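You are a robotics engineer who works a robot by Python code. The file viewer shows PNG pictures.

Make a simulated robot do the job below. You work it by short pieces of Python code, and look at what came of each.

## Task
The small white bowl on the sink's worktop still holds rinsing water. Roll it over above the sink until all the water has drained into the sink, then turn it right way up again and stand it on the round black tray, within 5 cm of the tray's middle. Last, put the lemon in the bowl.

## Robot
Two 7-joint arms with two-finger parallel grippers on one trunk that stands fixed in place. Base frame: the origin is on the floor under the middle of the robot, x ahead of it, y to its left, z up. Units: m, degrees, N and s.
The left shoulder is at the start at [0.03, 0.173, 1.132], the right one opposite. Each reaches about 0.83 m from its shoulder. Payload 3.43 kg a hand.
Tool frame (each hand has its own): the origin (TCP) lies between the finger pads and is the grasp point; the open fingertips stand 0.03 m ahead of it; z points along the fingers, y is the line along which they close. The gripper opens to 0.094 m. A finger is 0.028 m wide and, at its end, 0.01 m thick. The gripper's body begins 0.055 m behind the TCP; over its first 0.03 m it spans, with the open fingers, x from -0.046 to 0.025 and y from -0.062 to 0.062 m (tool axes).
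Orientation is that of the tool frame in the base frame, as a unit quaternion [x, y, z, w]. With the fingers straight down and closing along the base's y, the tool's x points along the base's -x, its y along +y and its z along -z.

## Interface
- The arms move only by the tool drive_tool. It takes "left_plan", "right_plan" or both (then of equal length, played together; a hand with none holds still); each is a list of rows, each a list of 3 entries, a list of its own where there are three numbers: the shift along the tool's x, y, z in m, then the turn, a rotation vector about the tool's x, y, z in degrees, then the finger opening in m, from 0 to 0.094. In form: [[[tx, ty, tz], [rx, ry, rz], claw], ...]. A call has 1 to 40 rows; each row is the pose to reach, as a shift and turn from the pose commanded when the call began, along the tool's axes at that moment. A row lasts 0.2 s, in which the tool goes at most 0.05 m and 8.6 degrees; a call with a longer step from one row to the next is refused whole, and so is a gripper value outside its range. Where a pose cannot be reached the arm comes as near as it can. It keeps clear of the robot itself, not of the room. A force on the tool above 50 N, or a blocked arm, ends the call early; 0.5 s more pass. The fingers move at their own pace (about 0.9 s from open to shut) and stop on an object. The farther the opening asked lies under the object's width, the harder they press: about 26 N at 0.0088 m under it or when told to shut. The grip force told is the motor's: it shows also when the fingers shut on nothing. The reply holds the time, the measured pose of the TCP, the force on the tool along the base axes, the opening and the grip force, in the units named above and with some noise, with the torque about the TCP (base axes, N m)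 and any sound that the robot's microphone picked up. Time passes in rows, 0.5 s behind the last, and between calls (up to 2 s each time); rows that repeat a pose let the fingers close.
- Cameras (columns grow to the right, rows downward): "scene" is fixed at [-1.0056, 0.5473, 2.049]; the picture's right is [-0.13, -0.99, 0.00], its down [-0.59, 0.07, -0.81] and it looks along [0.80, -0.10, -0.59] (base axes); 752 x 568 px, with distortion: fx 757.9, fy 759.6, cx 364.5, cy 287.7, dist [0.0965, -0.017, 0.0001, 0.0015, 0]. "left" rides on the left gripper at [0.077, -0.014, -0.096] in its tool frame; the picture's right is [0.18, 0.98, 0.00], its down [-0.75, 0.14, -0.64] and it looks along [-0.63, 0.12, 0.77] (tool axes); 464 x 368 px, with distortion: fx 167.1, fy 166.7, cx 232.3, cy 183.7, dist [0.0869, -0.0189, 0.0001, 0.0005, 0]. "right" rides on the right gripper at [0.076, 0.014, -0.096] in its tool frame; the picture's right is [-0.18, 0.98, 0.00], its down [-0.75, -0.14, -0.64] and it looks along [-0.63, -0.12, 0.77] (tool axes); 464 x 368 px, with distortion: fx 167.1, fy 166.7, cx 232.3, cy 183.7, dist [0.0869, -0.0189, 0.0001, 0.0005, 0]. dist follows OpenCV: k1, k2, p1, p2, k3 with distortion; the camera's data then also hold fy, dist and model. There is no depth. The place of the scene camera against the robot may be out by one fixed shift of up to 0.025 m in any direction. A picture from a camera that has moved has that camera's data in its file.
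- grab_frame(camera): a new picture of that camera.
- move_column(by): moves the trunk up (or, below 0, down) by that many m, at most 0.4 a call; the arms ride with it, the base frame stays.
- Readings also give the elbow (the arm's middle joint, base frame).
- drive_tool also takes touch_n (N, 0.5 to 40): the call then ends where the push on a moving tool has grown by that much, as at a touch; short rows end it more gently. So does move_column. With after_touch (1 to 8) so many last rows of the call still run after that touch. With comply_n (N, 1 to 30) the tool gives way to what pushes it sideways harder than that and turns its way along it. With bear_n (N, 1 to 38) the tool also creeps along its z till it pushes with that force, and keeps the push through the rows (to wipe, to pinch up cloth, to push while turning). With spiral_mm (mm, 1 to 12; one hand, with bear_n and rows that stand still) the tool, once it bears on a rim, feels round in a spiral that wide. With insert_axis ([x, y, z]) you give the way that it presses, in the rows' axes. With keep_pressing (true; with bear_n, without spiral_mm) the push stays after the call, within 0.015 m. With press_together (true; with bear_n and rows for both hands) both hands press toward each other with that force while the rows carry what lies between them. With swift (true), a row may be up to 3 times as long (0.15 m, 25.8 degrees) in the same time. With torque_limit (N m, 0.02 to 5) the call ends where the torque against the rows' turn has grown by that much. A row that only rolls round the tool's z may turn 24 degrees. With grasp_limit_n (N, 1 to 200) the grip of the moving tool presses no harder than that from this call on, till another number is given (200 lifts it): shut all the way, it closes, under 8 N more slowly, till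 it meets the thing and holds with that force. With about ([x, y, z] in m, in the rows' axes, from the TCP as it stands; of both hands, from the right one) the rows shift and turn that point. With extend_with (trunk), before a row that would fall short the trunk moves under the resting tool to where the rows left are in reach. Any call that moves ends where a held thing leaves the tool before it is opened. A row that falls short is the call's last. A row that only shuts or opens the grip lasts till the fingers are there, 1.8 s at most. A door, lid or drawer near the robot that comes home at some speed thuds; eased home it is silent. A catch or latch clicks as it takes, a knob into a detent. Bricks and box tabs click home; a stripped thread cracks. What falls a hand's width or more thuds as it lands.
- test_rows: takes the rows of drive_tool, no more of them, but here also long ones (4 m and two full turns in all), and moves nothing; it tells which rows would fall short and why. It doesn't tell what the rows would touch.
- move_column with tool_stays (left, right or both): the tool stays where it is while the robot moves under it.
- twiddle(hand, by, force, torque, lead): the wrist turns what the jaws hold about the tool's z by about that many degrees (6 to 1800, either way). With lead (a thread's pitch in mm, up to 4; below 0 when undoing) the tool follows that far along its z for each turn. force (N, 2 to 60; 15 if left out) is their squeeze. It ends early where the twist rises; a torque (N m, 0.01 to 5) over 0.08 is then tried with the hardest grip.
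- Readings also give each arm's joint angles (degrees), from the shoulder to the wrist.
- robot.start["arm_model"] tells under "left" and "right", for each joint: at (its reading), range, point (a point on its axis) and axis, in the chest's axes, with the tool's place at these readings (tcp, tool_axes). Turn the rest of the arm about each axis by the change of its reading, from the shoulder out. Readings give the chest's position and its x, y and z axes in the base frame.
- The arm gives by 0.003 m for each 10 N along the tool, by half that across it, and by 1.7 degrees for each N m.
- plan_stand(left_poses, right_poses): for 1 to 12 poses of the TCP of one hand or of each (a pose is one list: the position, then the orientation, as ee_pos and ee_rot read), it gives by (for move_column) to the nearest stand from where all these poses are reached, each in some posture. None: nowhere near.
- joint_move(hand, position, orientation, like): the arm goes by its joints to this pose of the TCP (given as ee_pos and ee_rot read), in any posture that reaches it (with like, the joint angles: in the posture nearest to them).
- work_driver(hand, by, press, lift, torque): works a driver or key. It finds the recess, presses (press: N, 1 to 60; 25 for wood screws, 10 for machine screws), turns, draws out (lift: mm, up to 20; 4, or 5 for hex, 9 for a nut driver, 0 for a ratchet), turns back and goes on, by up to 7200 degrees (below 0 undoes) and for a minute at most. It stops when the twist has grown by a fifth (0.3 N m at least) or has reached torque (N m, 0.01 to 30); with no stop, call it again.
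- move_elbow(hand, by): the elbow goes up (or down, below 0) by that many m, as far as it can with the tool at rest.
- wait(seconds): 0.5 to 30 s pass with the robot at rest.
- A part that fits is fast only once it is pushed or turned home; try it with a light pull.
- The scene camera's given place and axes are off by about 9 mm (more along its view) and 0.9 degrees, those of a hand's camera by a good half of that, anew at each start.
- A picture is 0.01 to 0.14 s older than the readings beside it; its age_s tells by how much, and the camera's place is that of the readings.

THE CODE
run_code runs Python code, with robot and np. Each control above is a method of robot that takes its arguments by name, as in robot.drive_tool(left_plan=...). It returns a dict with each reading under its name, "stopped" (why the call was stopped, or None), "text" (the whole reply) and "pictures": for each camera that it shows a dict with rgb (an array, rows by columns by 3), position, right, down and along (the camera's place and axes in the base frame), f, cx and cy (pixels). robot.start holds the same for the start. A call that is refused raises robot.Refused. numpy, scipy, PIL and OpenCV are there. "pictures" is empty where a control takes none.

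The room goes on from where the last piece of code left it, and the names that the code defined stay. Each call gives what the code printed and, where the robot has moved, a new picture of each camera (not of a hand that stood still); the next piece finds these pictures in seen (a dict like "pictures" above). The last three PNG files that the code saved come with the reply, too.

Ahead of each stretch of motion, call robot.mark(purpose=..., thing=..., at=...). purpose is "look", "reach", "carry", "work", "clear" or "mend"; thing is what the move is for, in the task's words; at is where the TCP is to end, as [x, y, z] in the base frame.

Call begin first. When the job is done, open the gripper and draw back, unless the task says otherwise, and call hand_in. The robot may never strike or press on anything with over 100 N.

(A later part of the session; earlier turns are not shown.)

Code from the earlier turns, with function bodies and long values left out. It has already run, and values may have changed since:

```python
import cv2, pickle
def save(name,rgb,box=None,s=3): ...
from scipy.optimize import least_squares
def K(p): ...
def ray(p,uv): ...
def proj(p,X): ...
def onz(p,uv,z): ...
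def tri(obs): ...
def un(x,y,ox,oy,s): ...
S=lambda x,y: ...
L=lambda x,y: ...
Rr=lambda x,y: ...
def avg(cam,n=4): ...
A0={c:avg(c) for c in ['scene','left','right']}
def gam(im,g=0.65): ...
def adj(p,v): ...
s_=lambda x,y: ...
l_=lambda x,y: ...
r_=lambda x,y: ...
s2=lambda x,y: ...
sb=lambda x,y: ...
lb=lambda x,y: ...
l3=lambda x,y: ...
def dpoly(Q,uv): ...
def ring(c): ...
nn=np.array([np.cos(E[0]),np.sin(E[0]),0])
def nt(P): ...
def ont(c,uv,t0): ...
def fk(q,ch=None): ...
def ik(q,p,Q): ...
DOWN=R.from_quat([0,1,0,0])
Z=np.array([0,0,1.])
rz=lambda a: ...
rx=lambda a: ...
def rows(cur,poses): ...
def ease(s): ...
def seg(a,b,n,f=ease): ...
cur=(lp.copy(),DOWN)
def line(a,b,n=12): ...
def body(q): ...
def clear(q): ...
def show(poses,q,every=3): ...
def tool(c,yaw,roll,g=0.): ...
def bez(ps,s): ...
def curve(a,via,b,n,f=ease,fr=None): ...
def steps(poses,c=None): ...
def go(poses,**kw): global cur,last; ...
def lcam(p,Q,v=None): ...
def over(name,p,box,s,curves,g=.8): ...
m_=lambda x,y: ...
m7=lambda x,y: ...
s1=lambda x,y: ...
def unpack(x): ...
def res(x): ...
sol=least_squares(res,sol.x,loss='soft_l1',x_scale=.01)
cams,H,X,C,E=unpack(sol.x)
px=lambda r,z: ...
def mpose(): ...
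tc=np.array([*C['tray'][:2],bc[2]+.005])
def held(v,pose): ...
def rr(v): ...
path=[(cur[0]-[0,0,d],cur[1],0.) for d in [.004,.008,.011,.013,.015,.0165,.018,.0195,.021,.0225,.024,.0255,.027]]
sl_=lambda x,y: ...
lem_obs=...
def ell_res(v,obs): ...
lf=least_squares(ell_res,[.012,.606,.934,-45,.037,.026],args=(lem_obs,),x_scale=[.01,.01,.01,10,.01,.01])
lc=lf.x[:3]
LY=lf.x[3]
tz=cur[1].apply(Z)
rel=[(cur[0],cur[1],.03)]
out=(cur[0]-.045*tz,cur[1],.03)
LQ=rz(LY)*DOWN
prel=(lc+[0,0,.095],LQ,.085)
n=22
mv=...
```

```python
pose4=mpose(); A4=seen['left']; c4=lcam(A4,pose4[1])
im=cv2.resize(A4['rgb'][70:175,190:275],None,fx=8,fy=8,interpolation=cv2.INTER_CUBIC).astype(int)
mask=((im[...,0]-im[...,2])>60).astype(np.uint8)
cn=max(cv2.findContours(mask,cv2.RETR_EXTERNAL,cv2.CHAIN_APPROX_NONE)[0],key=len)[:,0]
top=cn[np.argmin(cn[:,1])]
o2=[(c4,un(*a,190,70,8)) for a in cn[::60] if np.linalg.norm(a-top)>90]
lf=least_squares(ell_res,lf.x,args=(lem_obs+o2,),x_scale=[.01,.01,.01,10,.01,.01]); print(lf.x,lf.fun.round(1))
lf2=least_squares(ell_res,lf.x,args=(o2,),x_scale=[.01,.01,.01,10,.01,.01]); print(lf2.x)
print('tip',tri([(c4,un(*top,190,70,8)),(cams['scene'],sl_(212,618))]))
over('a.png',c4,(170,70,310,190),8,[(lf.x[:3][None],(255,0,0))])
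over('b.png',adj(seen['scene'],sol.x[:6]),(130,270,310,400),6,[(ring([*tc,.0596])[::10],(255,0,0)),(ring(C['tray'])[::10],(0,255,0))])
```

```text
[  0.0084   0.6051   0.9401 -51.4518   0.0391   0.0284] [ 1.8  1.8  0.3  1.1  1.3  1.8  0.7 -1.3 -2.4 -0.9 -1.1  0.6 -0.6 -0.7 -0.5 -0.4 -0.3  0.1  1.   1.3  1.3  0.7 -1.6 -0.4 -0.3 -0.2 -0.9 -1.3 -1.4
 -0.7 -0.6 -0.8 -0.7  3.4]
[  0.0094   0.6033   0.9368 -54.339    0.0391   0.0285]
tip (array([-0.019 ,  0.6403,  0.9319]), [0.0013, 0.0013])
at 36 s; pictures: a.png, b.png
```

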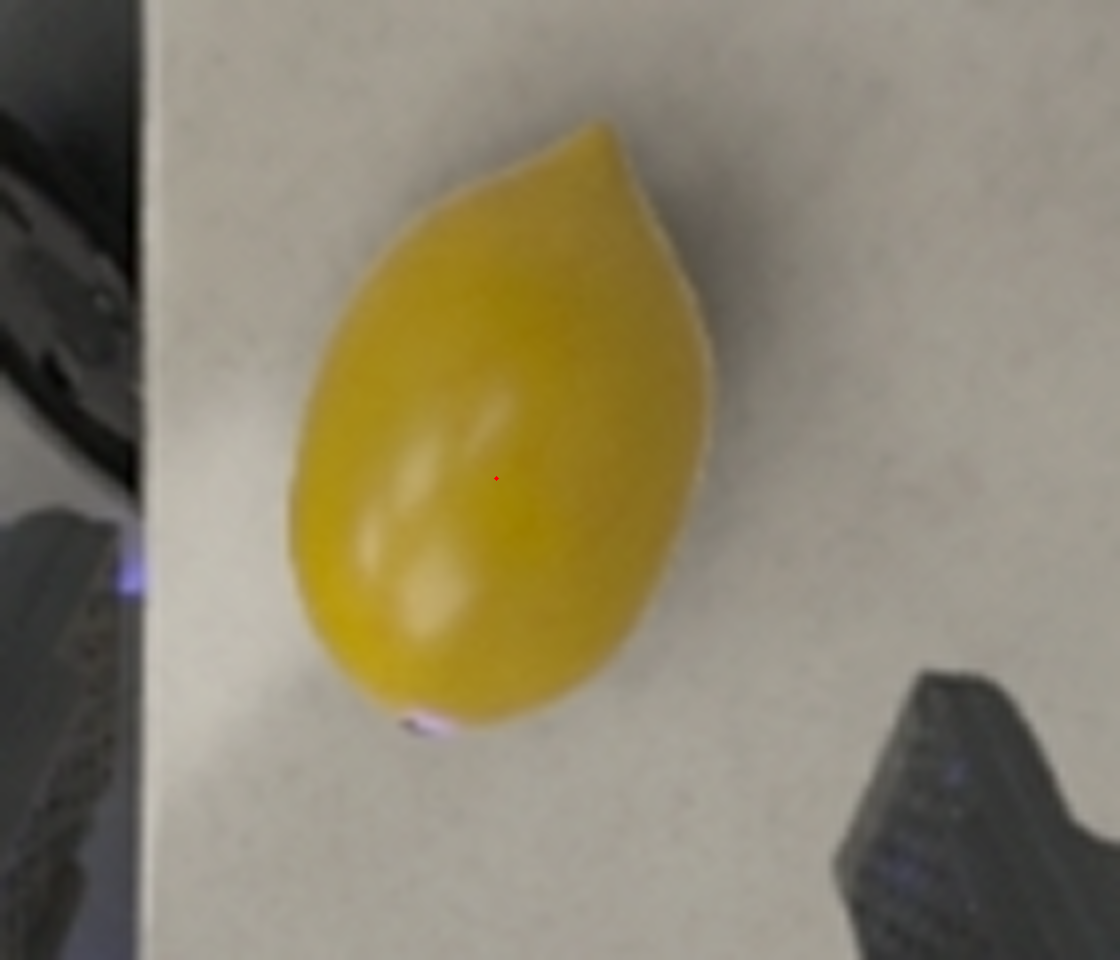

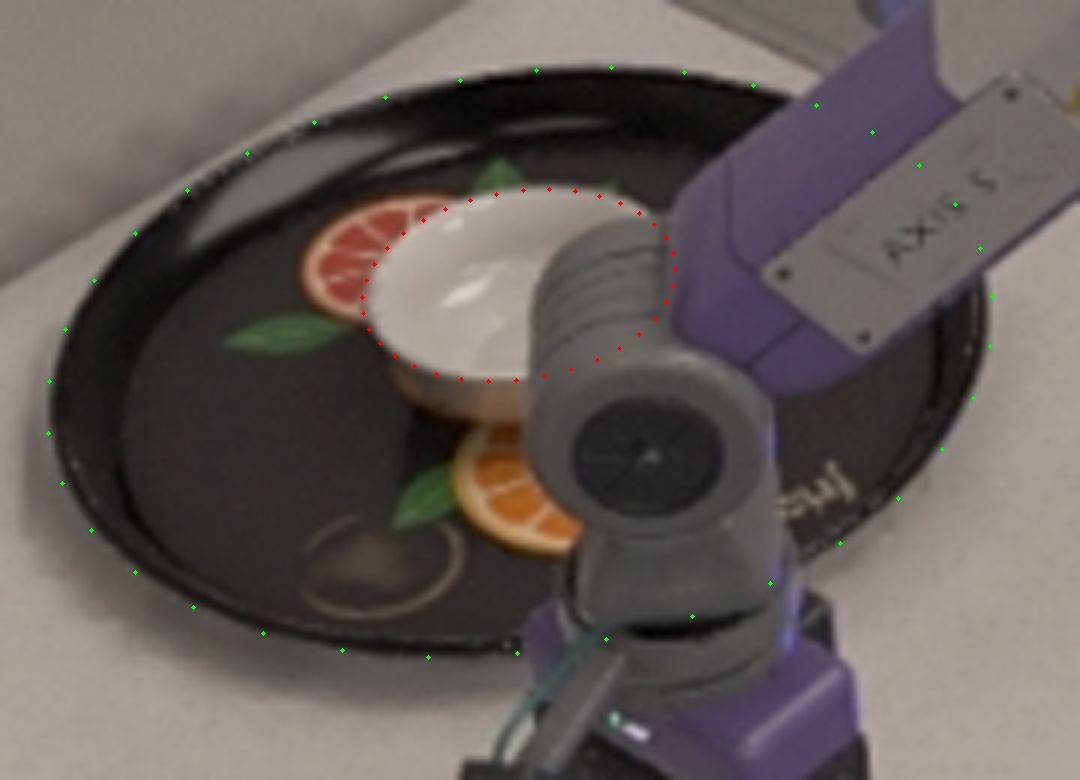

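```python
LQ=rz(-51)*DOWN; lg=(np.array([.010,.6042,.9555]),LQ,.078)
path=seg((*cur,.085),lg,7)+[(lg[0],LQ,0.)]*2
robot.mark(purpose='reach',thing='lemon',at=lg[0].tolist())
go(path,grasp_limit_n=14);
```

```text
clock: 39.2
left_ee_pos: [0.011, 0.6006, 0.9559]
left_ee_rot: [0.43, 0.903, -0.001, -0.001]
left_ft_force: [-0.9, -0.4, -0.4]
left_mean force: [0.2, -0.28, -0.04]
left_torque: [-0.03, -0.01, -0.01]
left_grip_width: 0.0544
left_grip_force: 13.0
left_joint angles: [108.6, 16.6, 18.6, 106.2, -7.6, 38.2, -137.5]
left_elbow: [0.0036, 0.39, 1.3738]
right_ee_pos: [0.4286, 0.0354, 1.2444]
right_ee_rot: [0.0, 1.0, 0.0, 0.0]
right_ft_force: [-0.3, 0.3, 0.1]
right_mean force: [-0.32, -0.11, -0.14]
right_torque: [-0.02, 0.01, -0.02]
right_grip_width: 0.0941
right_grip_force: 0.2
right_joint angles: [-38.6, 32.5, -1.8, 69.2, -15.0, 90.7, 38.4]
right_elbow: [0.1878, -0.1434, 1.4154]
left joints allow a turn about the tool's z of: [40.0, -360.0]
trunk travel left (down, up): [-0.249, 0.161]
chest position: [0.0003, -0.0006, 1.1312]
chest axes: [[1.0, 0.0, 0.0], [0.0, 1.0, 0.0], [0.0, 0.0, 1.0]]
err [ 0.001  -0.0036  0.0004] [-0.0541  0.1527  0.0733]
at 39 s; pictures: scene, left
```

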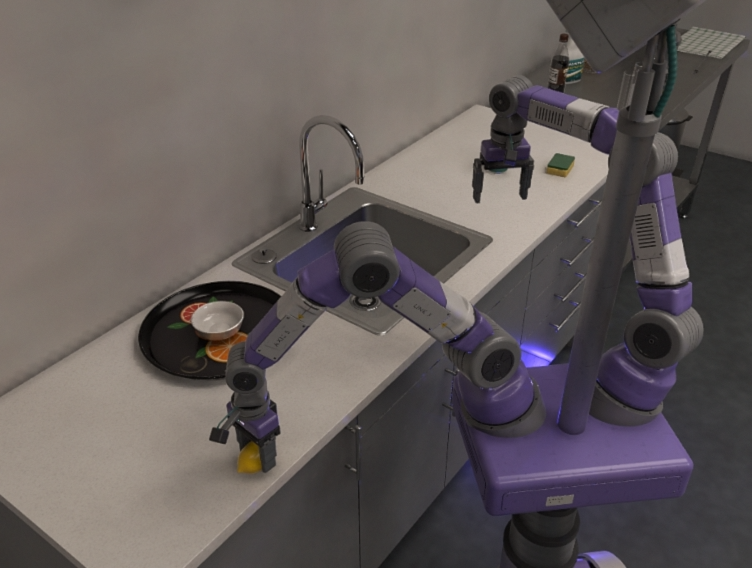

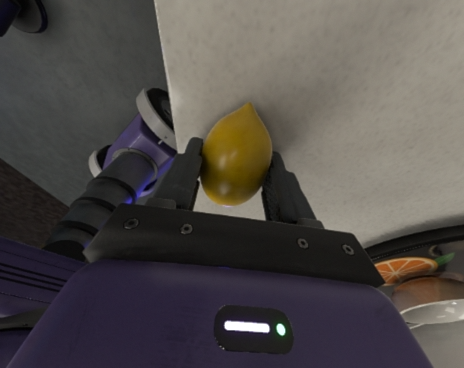

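```python
pose5=mpose(); c5=lcam(seen['left'],pose5[1])
im=cv2.resize(seen['left']['rgb'][90:215,190:285],None,fx=8,fy=8,interpolation=cv2.INTER_CUBIC).astype(int)
mask=((im[...,0]-im[...,2])>35).astype(np.uint8)
cn=max(cv2.findContours(mask,cv2.RETR_EXTERNAL,cv2.CHAIN_APPROX_NONE)[0],key=len)[:,0]; top=cn[np.argmin(cn[:,1])]
o3=[(c5,un(*a,190,90,8)) for a in cn[::80] if np.linalg.norm(a-top)>130]
lf3=least_squares(ell_res,lf.x,args=(o3,),x_scale=[.01,.01,.01,10,.01,.01]); print(lf3.x)
off=pose5[1].inv().apply(lf3.x[:3]-pose5[0]); print('lemon in tool',off)
bcen=np.array([.4245,.6868,tc[2]])
over('b.png',adj(seen['scene'],sol.x[:6]),(170,285,270,365),10,[(ring([*bcen,.0596])[::10],(255,0,0))])
PQ=rz(-45)*rx(13)*DOWN; pz=PQ.apply(Z)
lem_t=np.array([*bcen[:2],.950])+.002*nn
put=lem_t-PQ.apply(off)
prep=(put-.022*pz,PQ,0.)
mv=curve((*cur,0.),[cur[0]+[0,0,.11],cur[0]+[.12,.02,.13],put-.15*pz-[.03,0,0],put-.11*pz],prep,23)
print(steps(mv),put)
show(mv+[(put,PQ,0)],np.array(last['left_joint angles']),3)
for p,Q,_ in mv[10:]:
    l=p+Q.apply(off); print((l-bcen).round(3),end=' ')
print(robot.test_rows(left_plan=rows(cur,mv+[(put+.008*pz,PQ,0)]))['text'])
```

```text
[  0.0098   0.6027   0.9349 -52.2804   0.0455   0.0263]
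lemon in tool [0.0024 0.0004 0.021 ]
(np.float64(0.04351163785380817), np.float64(0.9328306026938615)) [0.4239 0.6829 0.9703]
0 [0.01  0.604 0.959] [ 108.   17.   19.  105.   -7.   39. -137.] 0.0 elb [0.   0.39 1.37] wr [0.01 0.6  1.16] tap/rh/top [0.643 0.326 0.102]
3 [0.018 0.605 0.994] [ 110.   12.   20.  105.   -4.   43. -139.] 0.0 elb [0.01 0.37 1.39] wr [0.01 0.6  1.2 ] tap/rh/top [0.642 0.323 0.139]
6 [0.065 0.613 1.042] [ 106.    8.   22.  101.   -4.   50. -132.] 0.0 elb [0.02 0.35 1.4 ] wr [0.06 0.61 1.25] tap/rh/top [0.64  0.316 0.182]
9 [0.171 0.629 1.076] [  94.   11.   27.   91.  -12.   56. -113.] 0.0 elb [0.04 0.37 1.39] wr [0.16 0.62 1.28] tap/rh/top [0.567 0.314 0.214]
12 [0.295 0.649 1.084] [ 76.  23.  29.  73. -25.  64. -94.] 0.0 elb [0.08 0.41 1.35] wr [0.28 0.63 1.29] tap/rh/top [0.484 0.314 0.219]
15 [0.38  0.665 1.062] [ 64.  37.  27.  55. -32.  68. -87.] 0.0 elb [0.14 0.43 1.29] wr [0.35 0.64 1.26] tap/rh/top [0.431 0.31  0.194]
18 [0.413 0.674 1.023] [ 60.  44.  26.  48. -34.  66. -85.] 0.0 elb [0.17 0.44 1.26] wr [0.38 0.64 1.22] tap/rh/top [0.411 0.31  0.152]
21 [0.42  0.679 0.994] [ 60.  48.  25.  47. -35.  63. -84.] 0.0 elb [0.17 0.44 1.24] wr [0.39 0.65 1.19] tap/rh/top [0.409 0.312 0.122]
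23 [0.424 0.683 0.97 ] [ 60.  51.  25.  45. -36.  61. -84.] 0.0 elb [0.18 0.45 1.22] wr [0.39 0.65 1.17] tap/rh/top [0.408 0.314 0.098]
min [0.408 0.31  0.098]
[-0.211 -0.047  0.103] [-0.168 -0.04   0.106] [-0.129 -0.034  0.106] [-0.094 -0.028  0.102] [-0.065 -0.022  0.094] [-0.043 -0.018  0.084] [-0.028 -0.014  0.072] [-0.017 -0.01   0.058] [-0.01  -0.008  0.045] [-0.006 -0.005  0.033] [-0.004 -0.004  0.023] [-0.002 -0.002  0.016] [-0.002 -0.002  0.014] every row is in reach
at 39 s; pictures: scene, b.png
```

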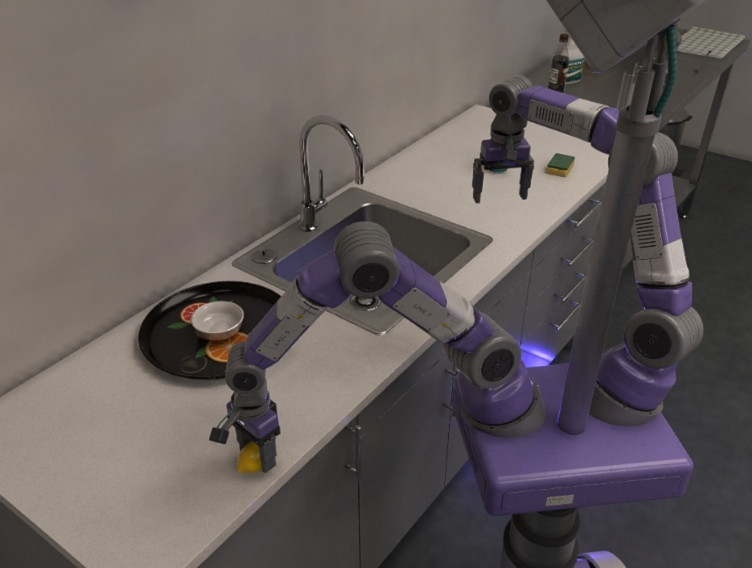

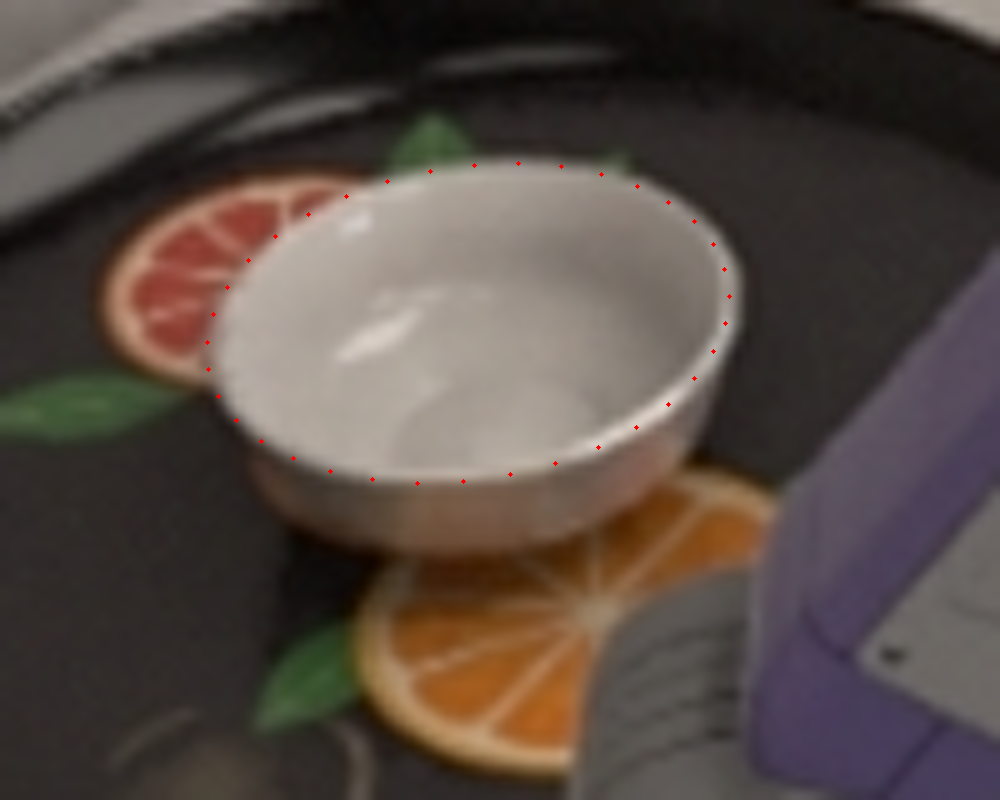

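```python
robot.mark(purpose='carry',thing='lemon',at=put.tolist())
go(mv)
e=np.array(last['left_ee_pos'])-prep[0]
if not last['stopped'] and np.linalg.norm(e)<.004 and last['left_grip_width']>.05:
    go([(prep[0]+d*pz,PQ,0.) for d in [.004,.008,.012,.015,.017,.019,.021,.023,.025,.027,.029]],touch_n=2.2)
```

```text
clock: 44.1
left_ee_pos: [0.42, 0.6776, 0.9897]
left_ee_rot: [0.381, 0.918, 0.101, 0.042]
left_ft_force: [-0.1, -0.4, -0.7]
left_torque: [-0.02, 0.0, -0.01]
left_grip_width: 0.0545
left_grip_force: 12.1
left_joint angles: [59.4, 47.6, 23.8, 47.0, -33.9, 62.2, -84.4]
left_elbow: [0.1734, 0.4429, 1.2405]
right_ee_pos: [0.4287, 0.0356, 1.2444]
right_ee_rot: [0.0, 1.0, 0.0, 0.0]
right_ft_force: [0.2, 0.0, -0.8]
right_torque: [0.02, -0.02, -0.01]
right_grip_width: 0.0941
right_grip_force: 0.1
right_joint angles: [-38.6, 32.5, -1.8, 69.2, -15.0, 90.7, 38.4]
right_elbow: [0.1878, -0.1434, 1.4154]
left joints allow a turn about the tool's z of: [90.0, -280.0]
trunk travel left (down, up): [-0.249, 0.161]
chest position: [0.0004, -0.0005, 1.1311]
chest axes: [[1.0, 0.0, -0.0001], [0.0, 1.0, -0.0001], [0.0001, 0.0001, 1.0]]
err [-0.0005 -0.0018 -0.0021] [-0.3165  0.3048 -0.0811]
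clock: 46.9
left_ee_pos: [0.4224, 0.6843, 0.9657]
left_ee_rot: [0.381, 0.918, 0.101, 0.042]
left_ft_force: [-0.6, 0.1, -0.4]
left_torque: [-0.03, 0.05, 0.0]
left_grip_width: 0.0545
left_grip_force: 12.4
left_joint angles: [59.1, 51.1, 23.2, 44.2, -34.1, 61.1, -85.1]
left_elbow: [0.1792, 0.4463, 1.222]
right_ee_pos: [0.4286, 0.0354, 1.2444]
right_ee_rot: [0.0, 1.0, 0.0, 0.0]
right_ft_force: [-0.1, -0.3, 0.7]
right_torque: [0.01, -0.05, 0.0]
right_grip_width: 0.0941
right_grip_force: 0.0
right_joint angles: [-38.6, 32.5, -1.8, 69.2, -15.0, 90.7, 38.4]
right_elbow: [0.1878, -0.1434, 1.4154]
left joints allow a turn about the tool's z of: [90.0, -280.0]
trunk travel left (down, up): [-0.249, 0.161]
chest position: [0.0003, -0.0006, 1.1311]
chest axes: [[1.0, 0.0, 0.0], [0.0, 1.0, 0.0], [0.0, 0.0, 1.0]]
stopped in row 11 (left hand): the force on the tool changed by as much as was asked; the commanded pose now lies on the row's line, as far along as the tool got
err [-0.0027  0.0003  0.0022] [-0.3165  0.3048 -0.0811]
at 47 s; pictures: scene, left
```

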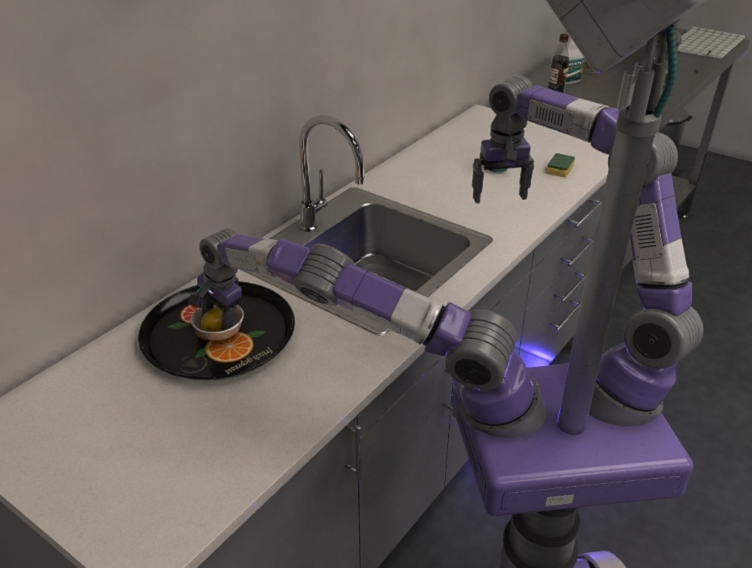

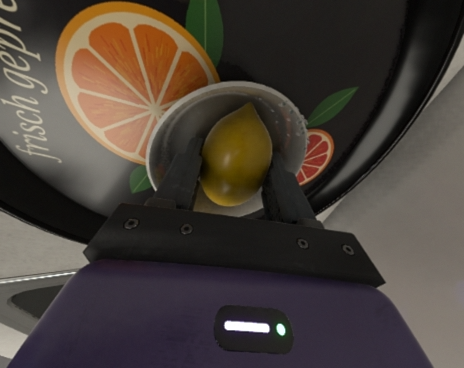

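```python
a=(cur[0],cur[1],.064)
endp=(np.array([.385,.59,1.135]),cur[1],.094)
mv=curve(a,[cur[0]-.08*pz,cur[0]-.13*pz],endp,12,fr=lambda s:ease(np.clip((s-.3)/.6,0,1)))
print(steps(mv))
robot.mark(purpose='clear',thing='lemon',at=endp[0].tolist())
go([a]+mv);
```

```text
(np.float64(0.023030667926918425), np.float64(0.0))
clock: 50.2
left_ee_pos: [0.3862, 0.5865, 1.1359]
left_ee_rot: [0.378, 0.919, 0.104, 0.043]
left_ft_force: [1.1, -0.1, 0.0]
left_torque: [0.01, 0.02, 0.0]
left_grip_width: 0.0935
left_grip_force: 0.0
left_joint angles: [59.6, 19.6, 25.3, 73.4, -27.8, 64.7, -77.2]
left_elbow: [0.1112, 0.3776, 1.3676]
right_ee_pos: [0.4286, 0.0354, 1.2444]
right_ee_rot: [0.0, 1.0, 0.0, 0.0]
right_ft_force: [-0.1, 0.1, 0.3]
right_torque: [-0.01, -0.03, 0.0]
right_grip_width: 0.0941
right_grip_force: 0.0
right_joint angles: [-38.6, 32.5, -1.8, 69.2, -15.0, 90.7, 38.4]
right_elbow: [0.1878, -0.1434, 1.4154]
left joints allow a turn about the tool's z of: [100.0, -260.0]
trunk travel left (down, up): [-0.249, 0.161]
chest position: [0.0003, -0.0006, 1.1311]
chest axes: [[1.0, 0.0, 0.0], [0.0, 1.0, 0.0], [0.0, 0.0, 1.0]]
err [ 0.0012 -0.0035  0.0009] [ 0.2459 -0.2661  0.3621]
at 50 s; pictures: scene, left
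```

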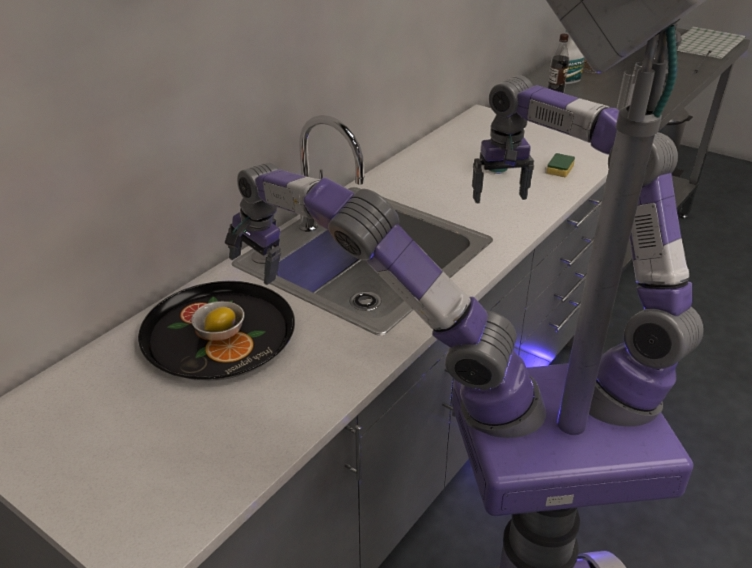

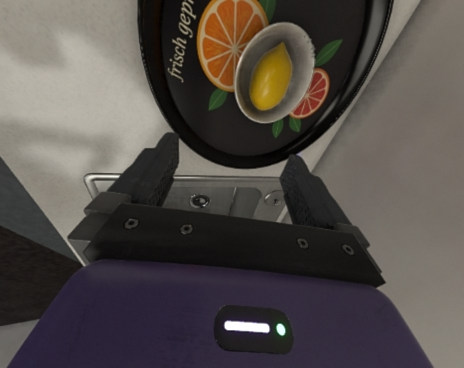

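```python
F={c:avg(c,2) for c in ['scene','left']}
cv_=[(ring([*tc,.0596])[::10],(255,0,0)),(ring(C['tray'])[::10],(0,255,0))]
over('a.png',adj(F['scene'],sol.x[:6]),(130,270,310,400),6,cv_)
over('b.png',lcam(F['left'],mpose()[1]),(120,0,410,190),4,cv_)
a0=A0['scene']['rgb'].astype(float); f=F['scene']['rgb'].astype(float); f*=np.median(a0/np.maximum(f,1))
save('c.png',np.clip(128+4*(f-a0),0,255),(0,80,640,500),2)
```

```text
at 50 s; pictures: a.png, b.png, c.png
```

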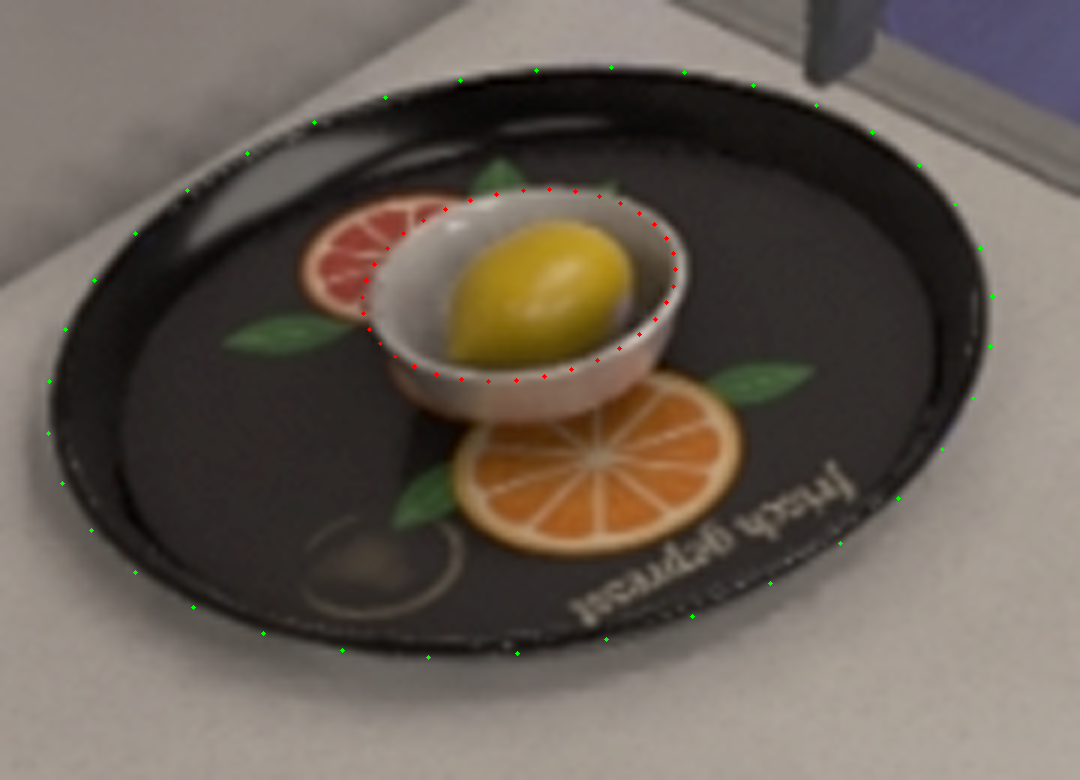

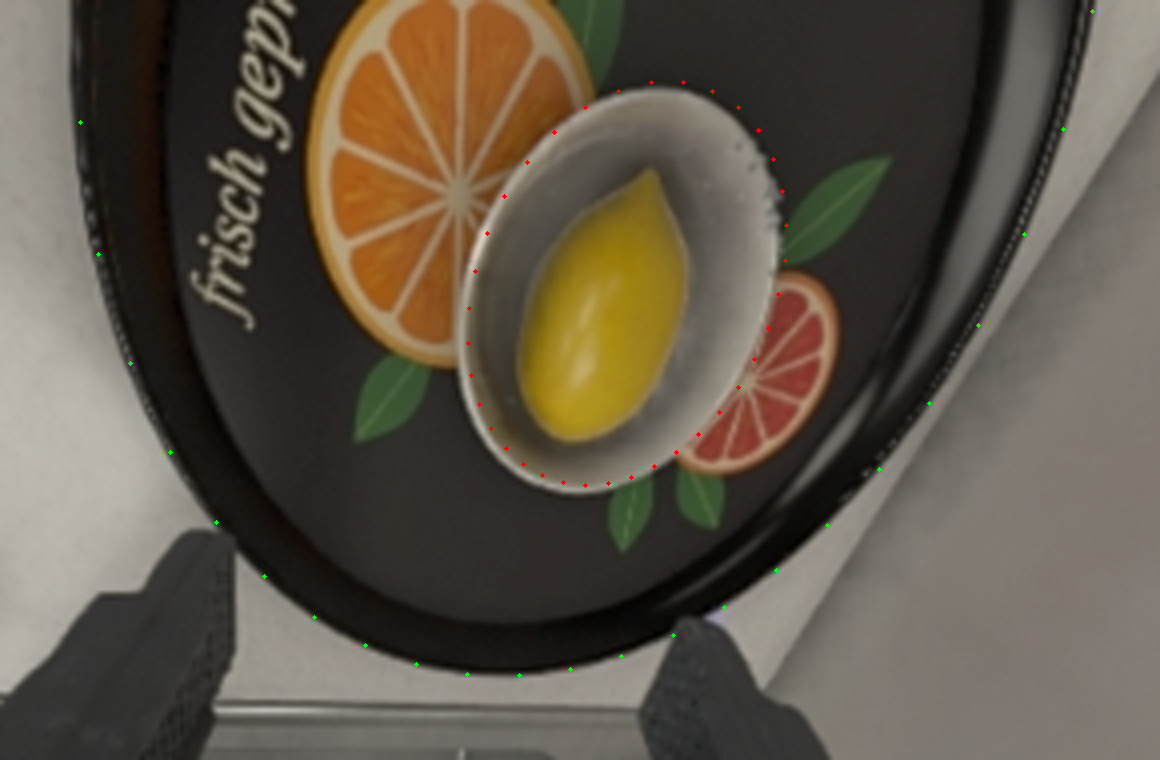

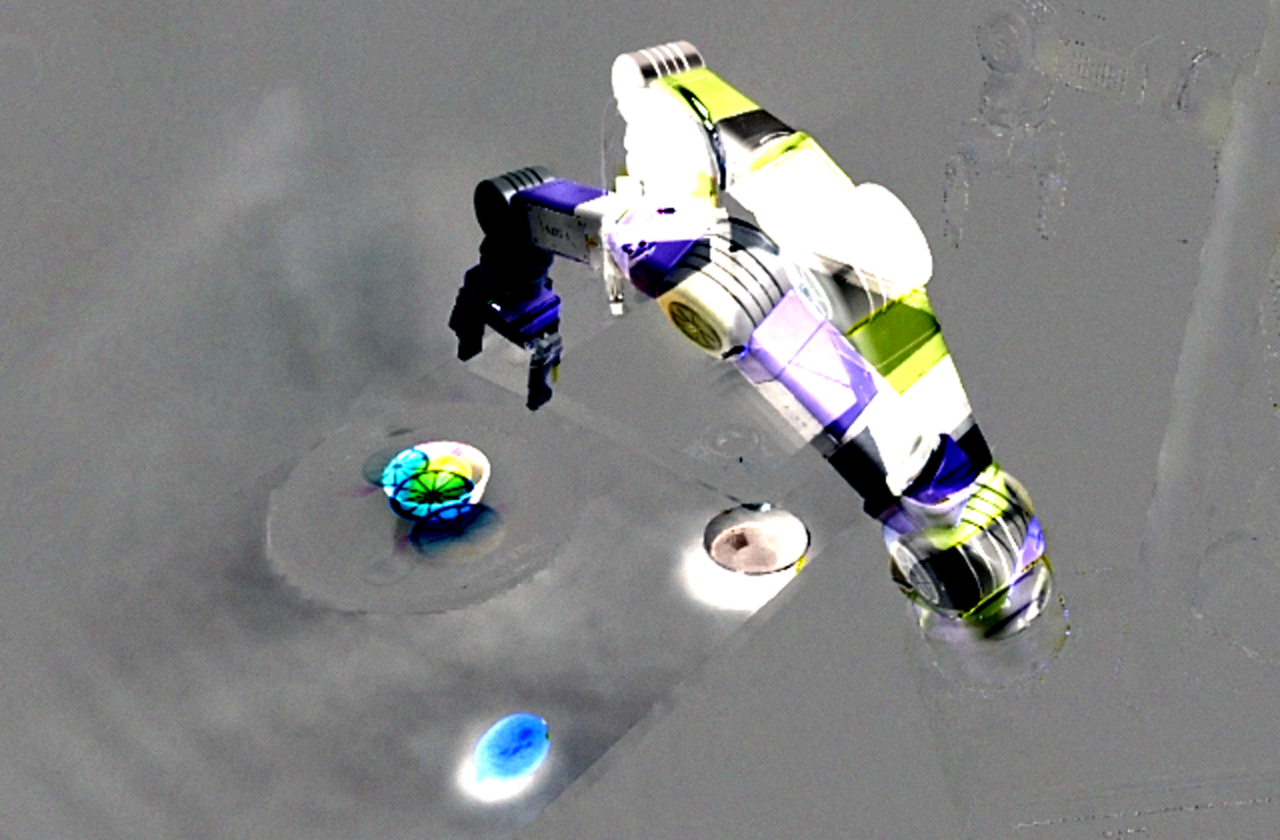

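Request:
hand_in()

```text
Handed in.
```

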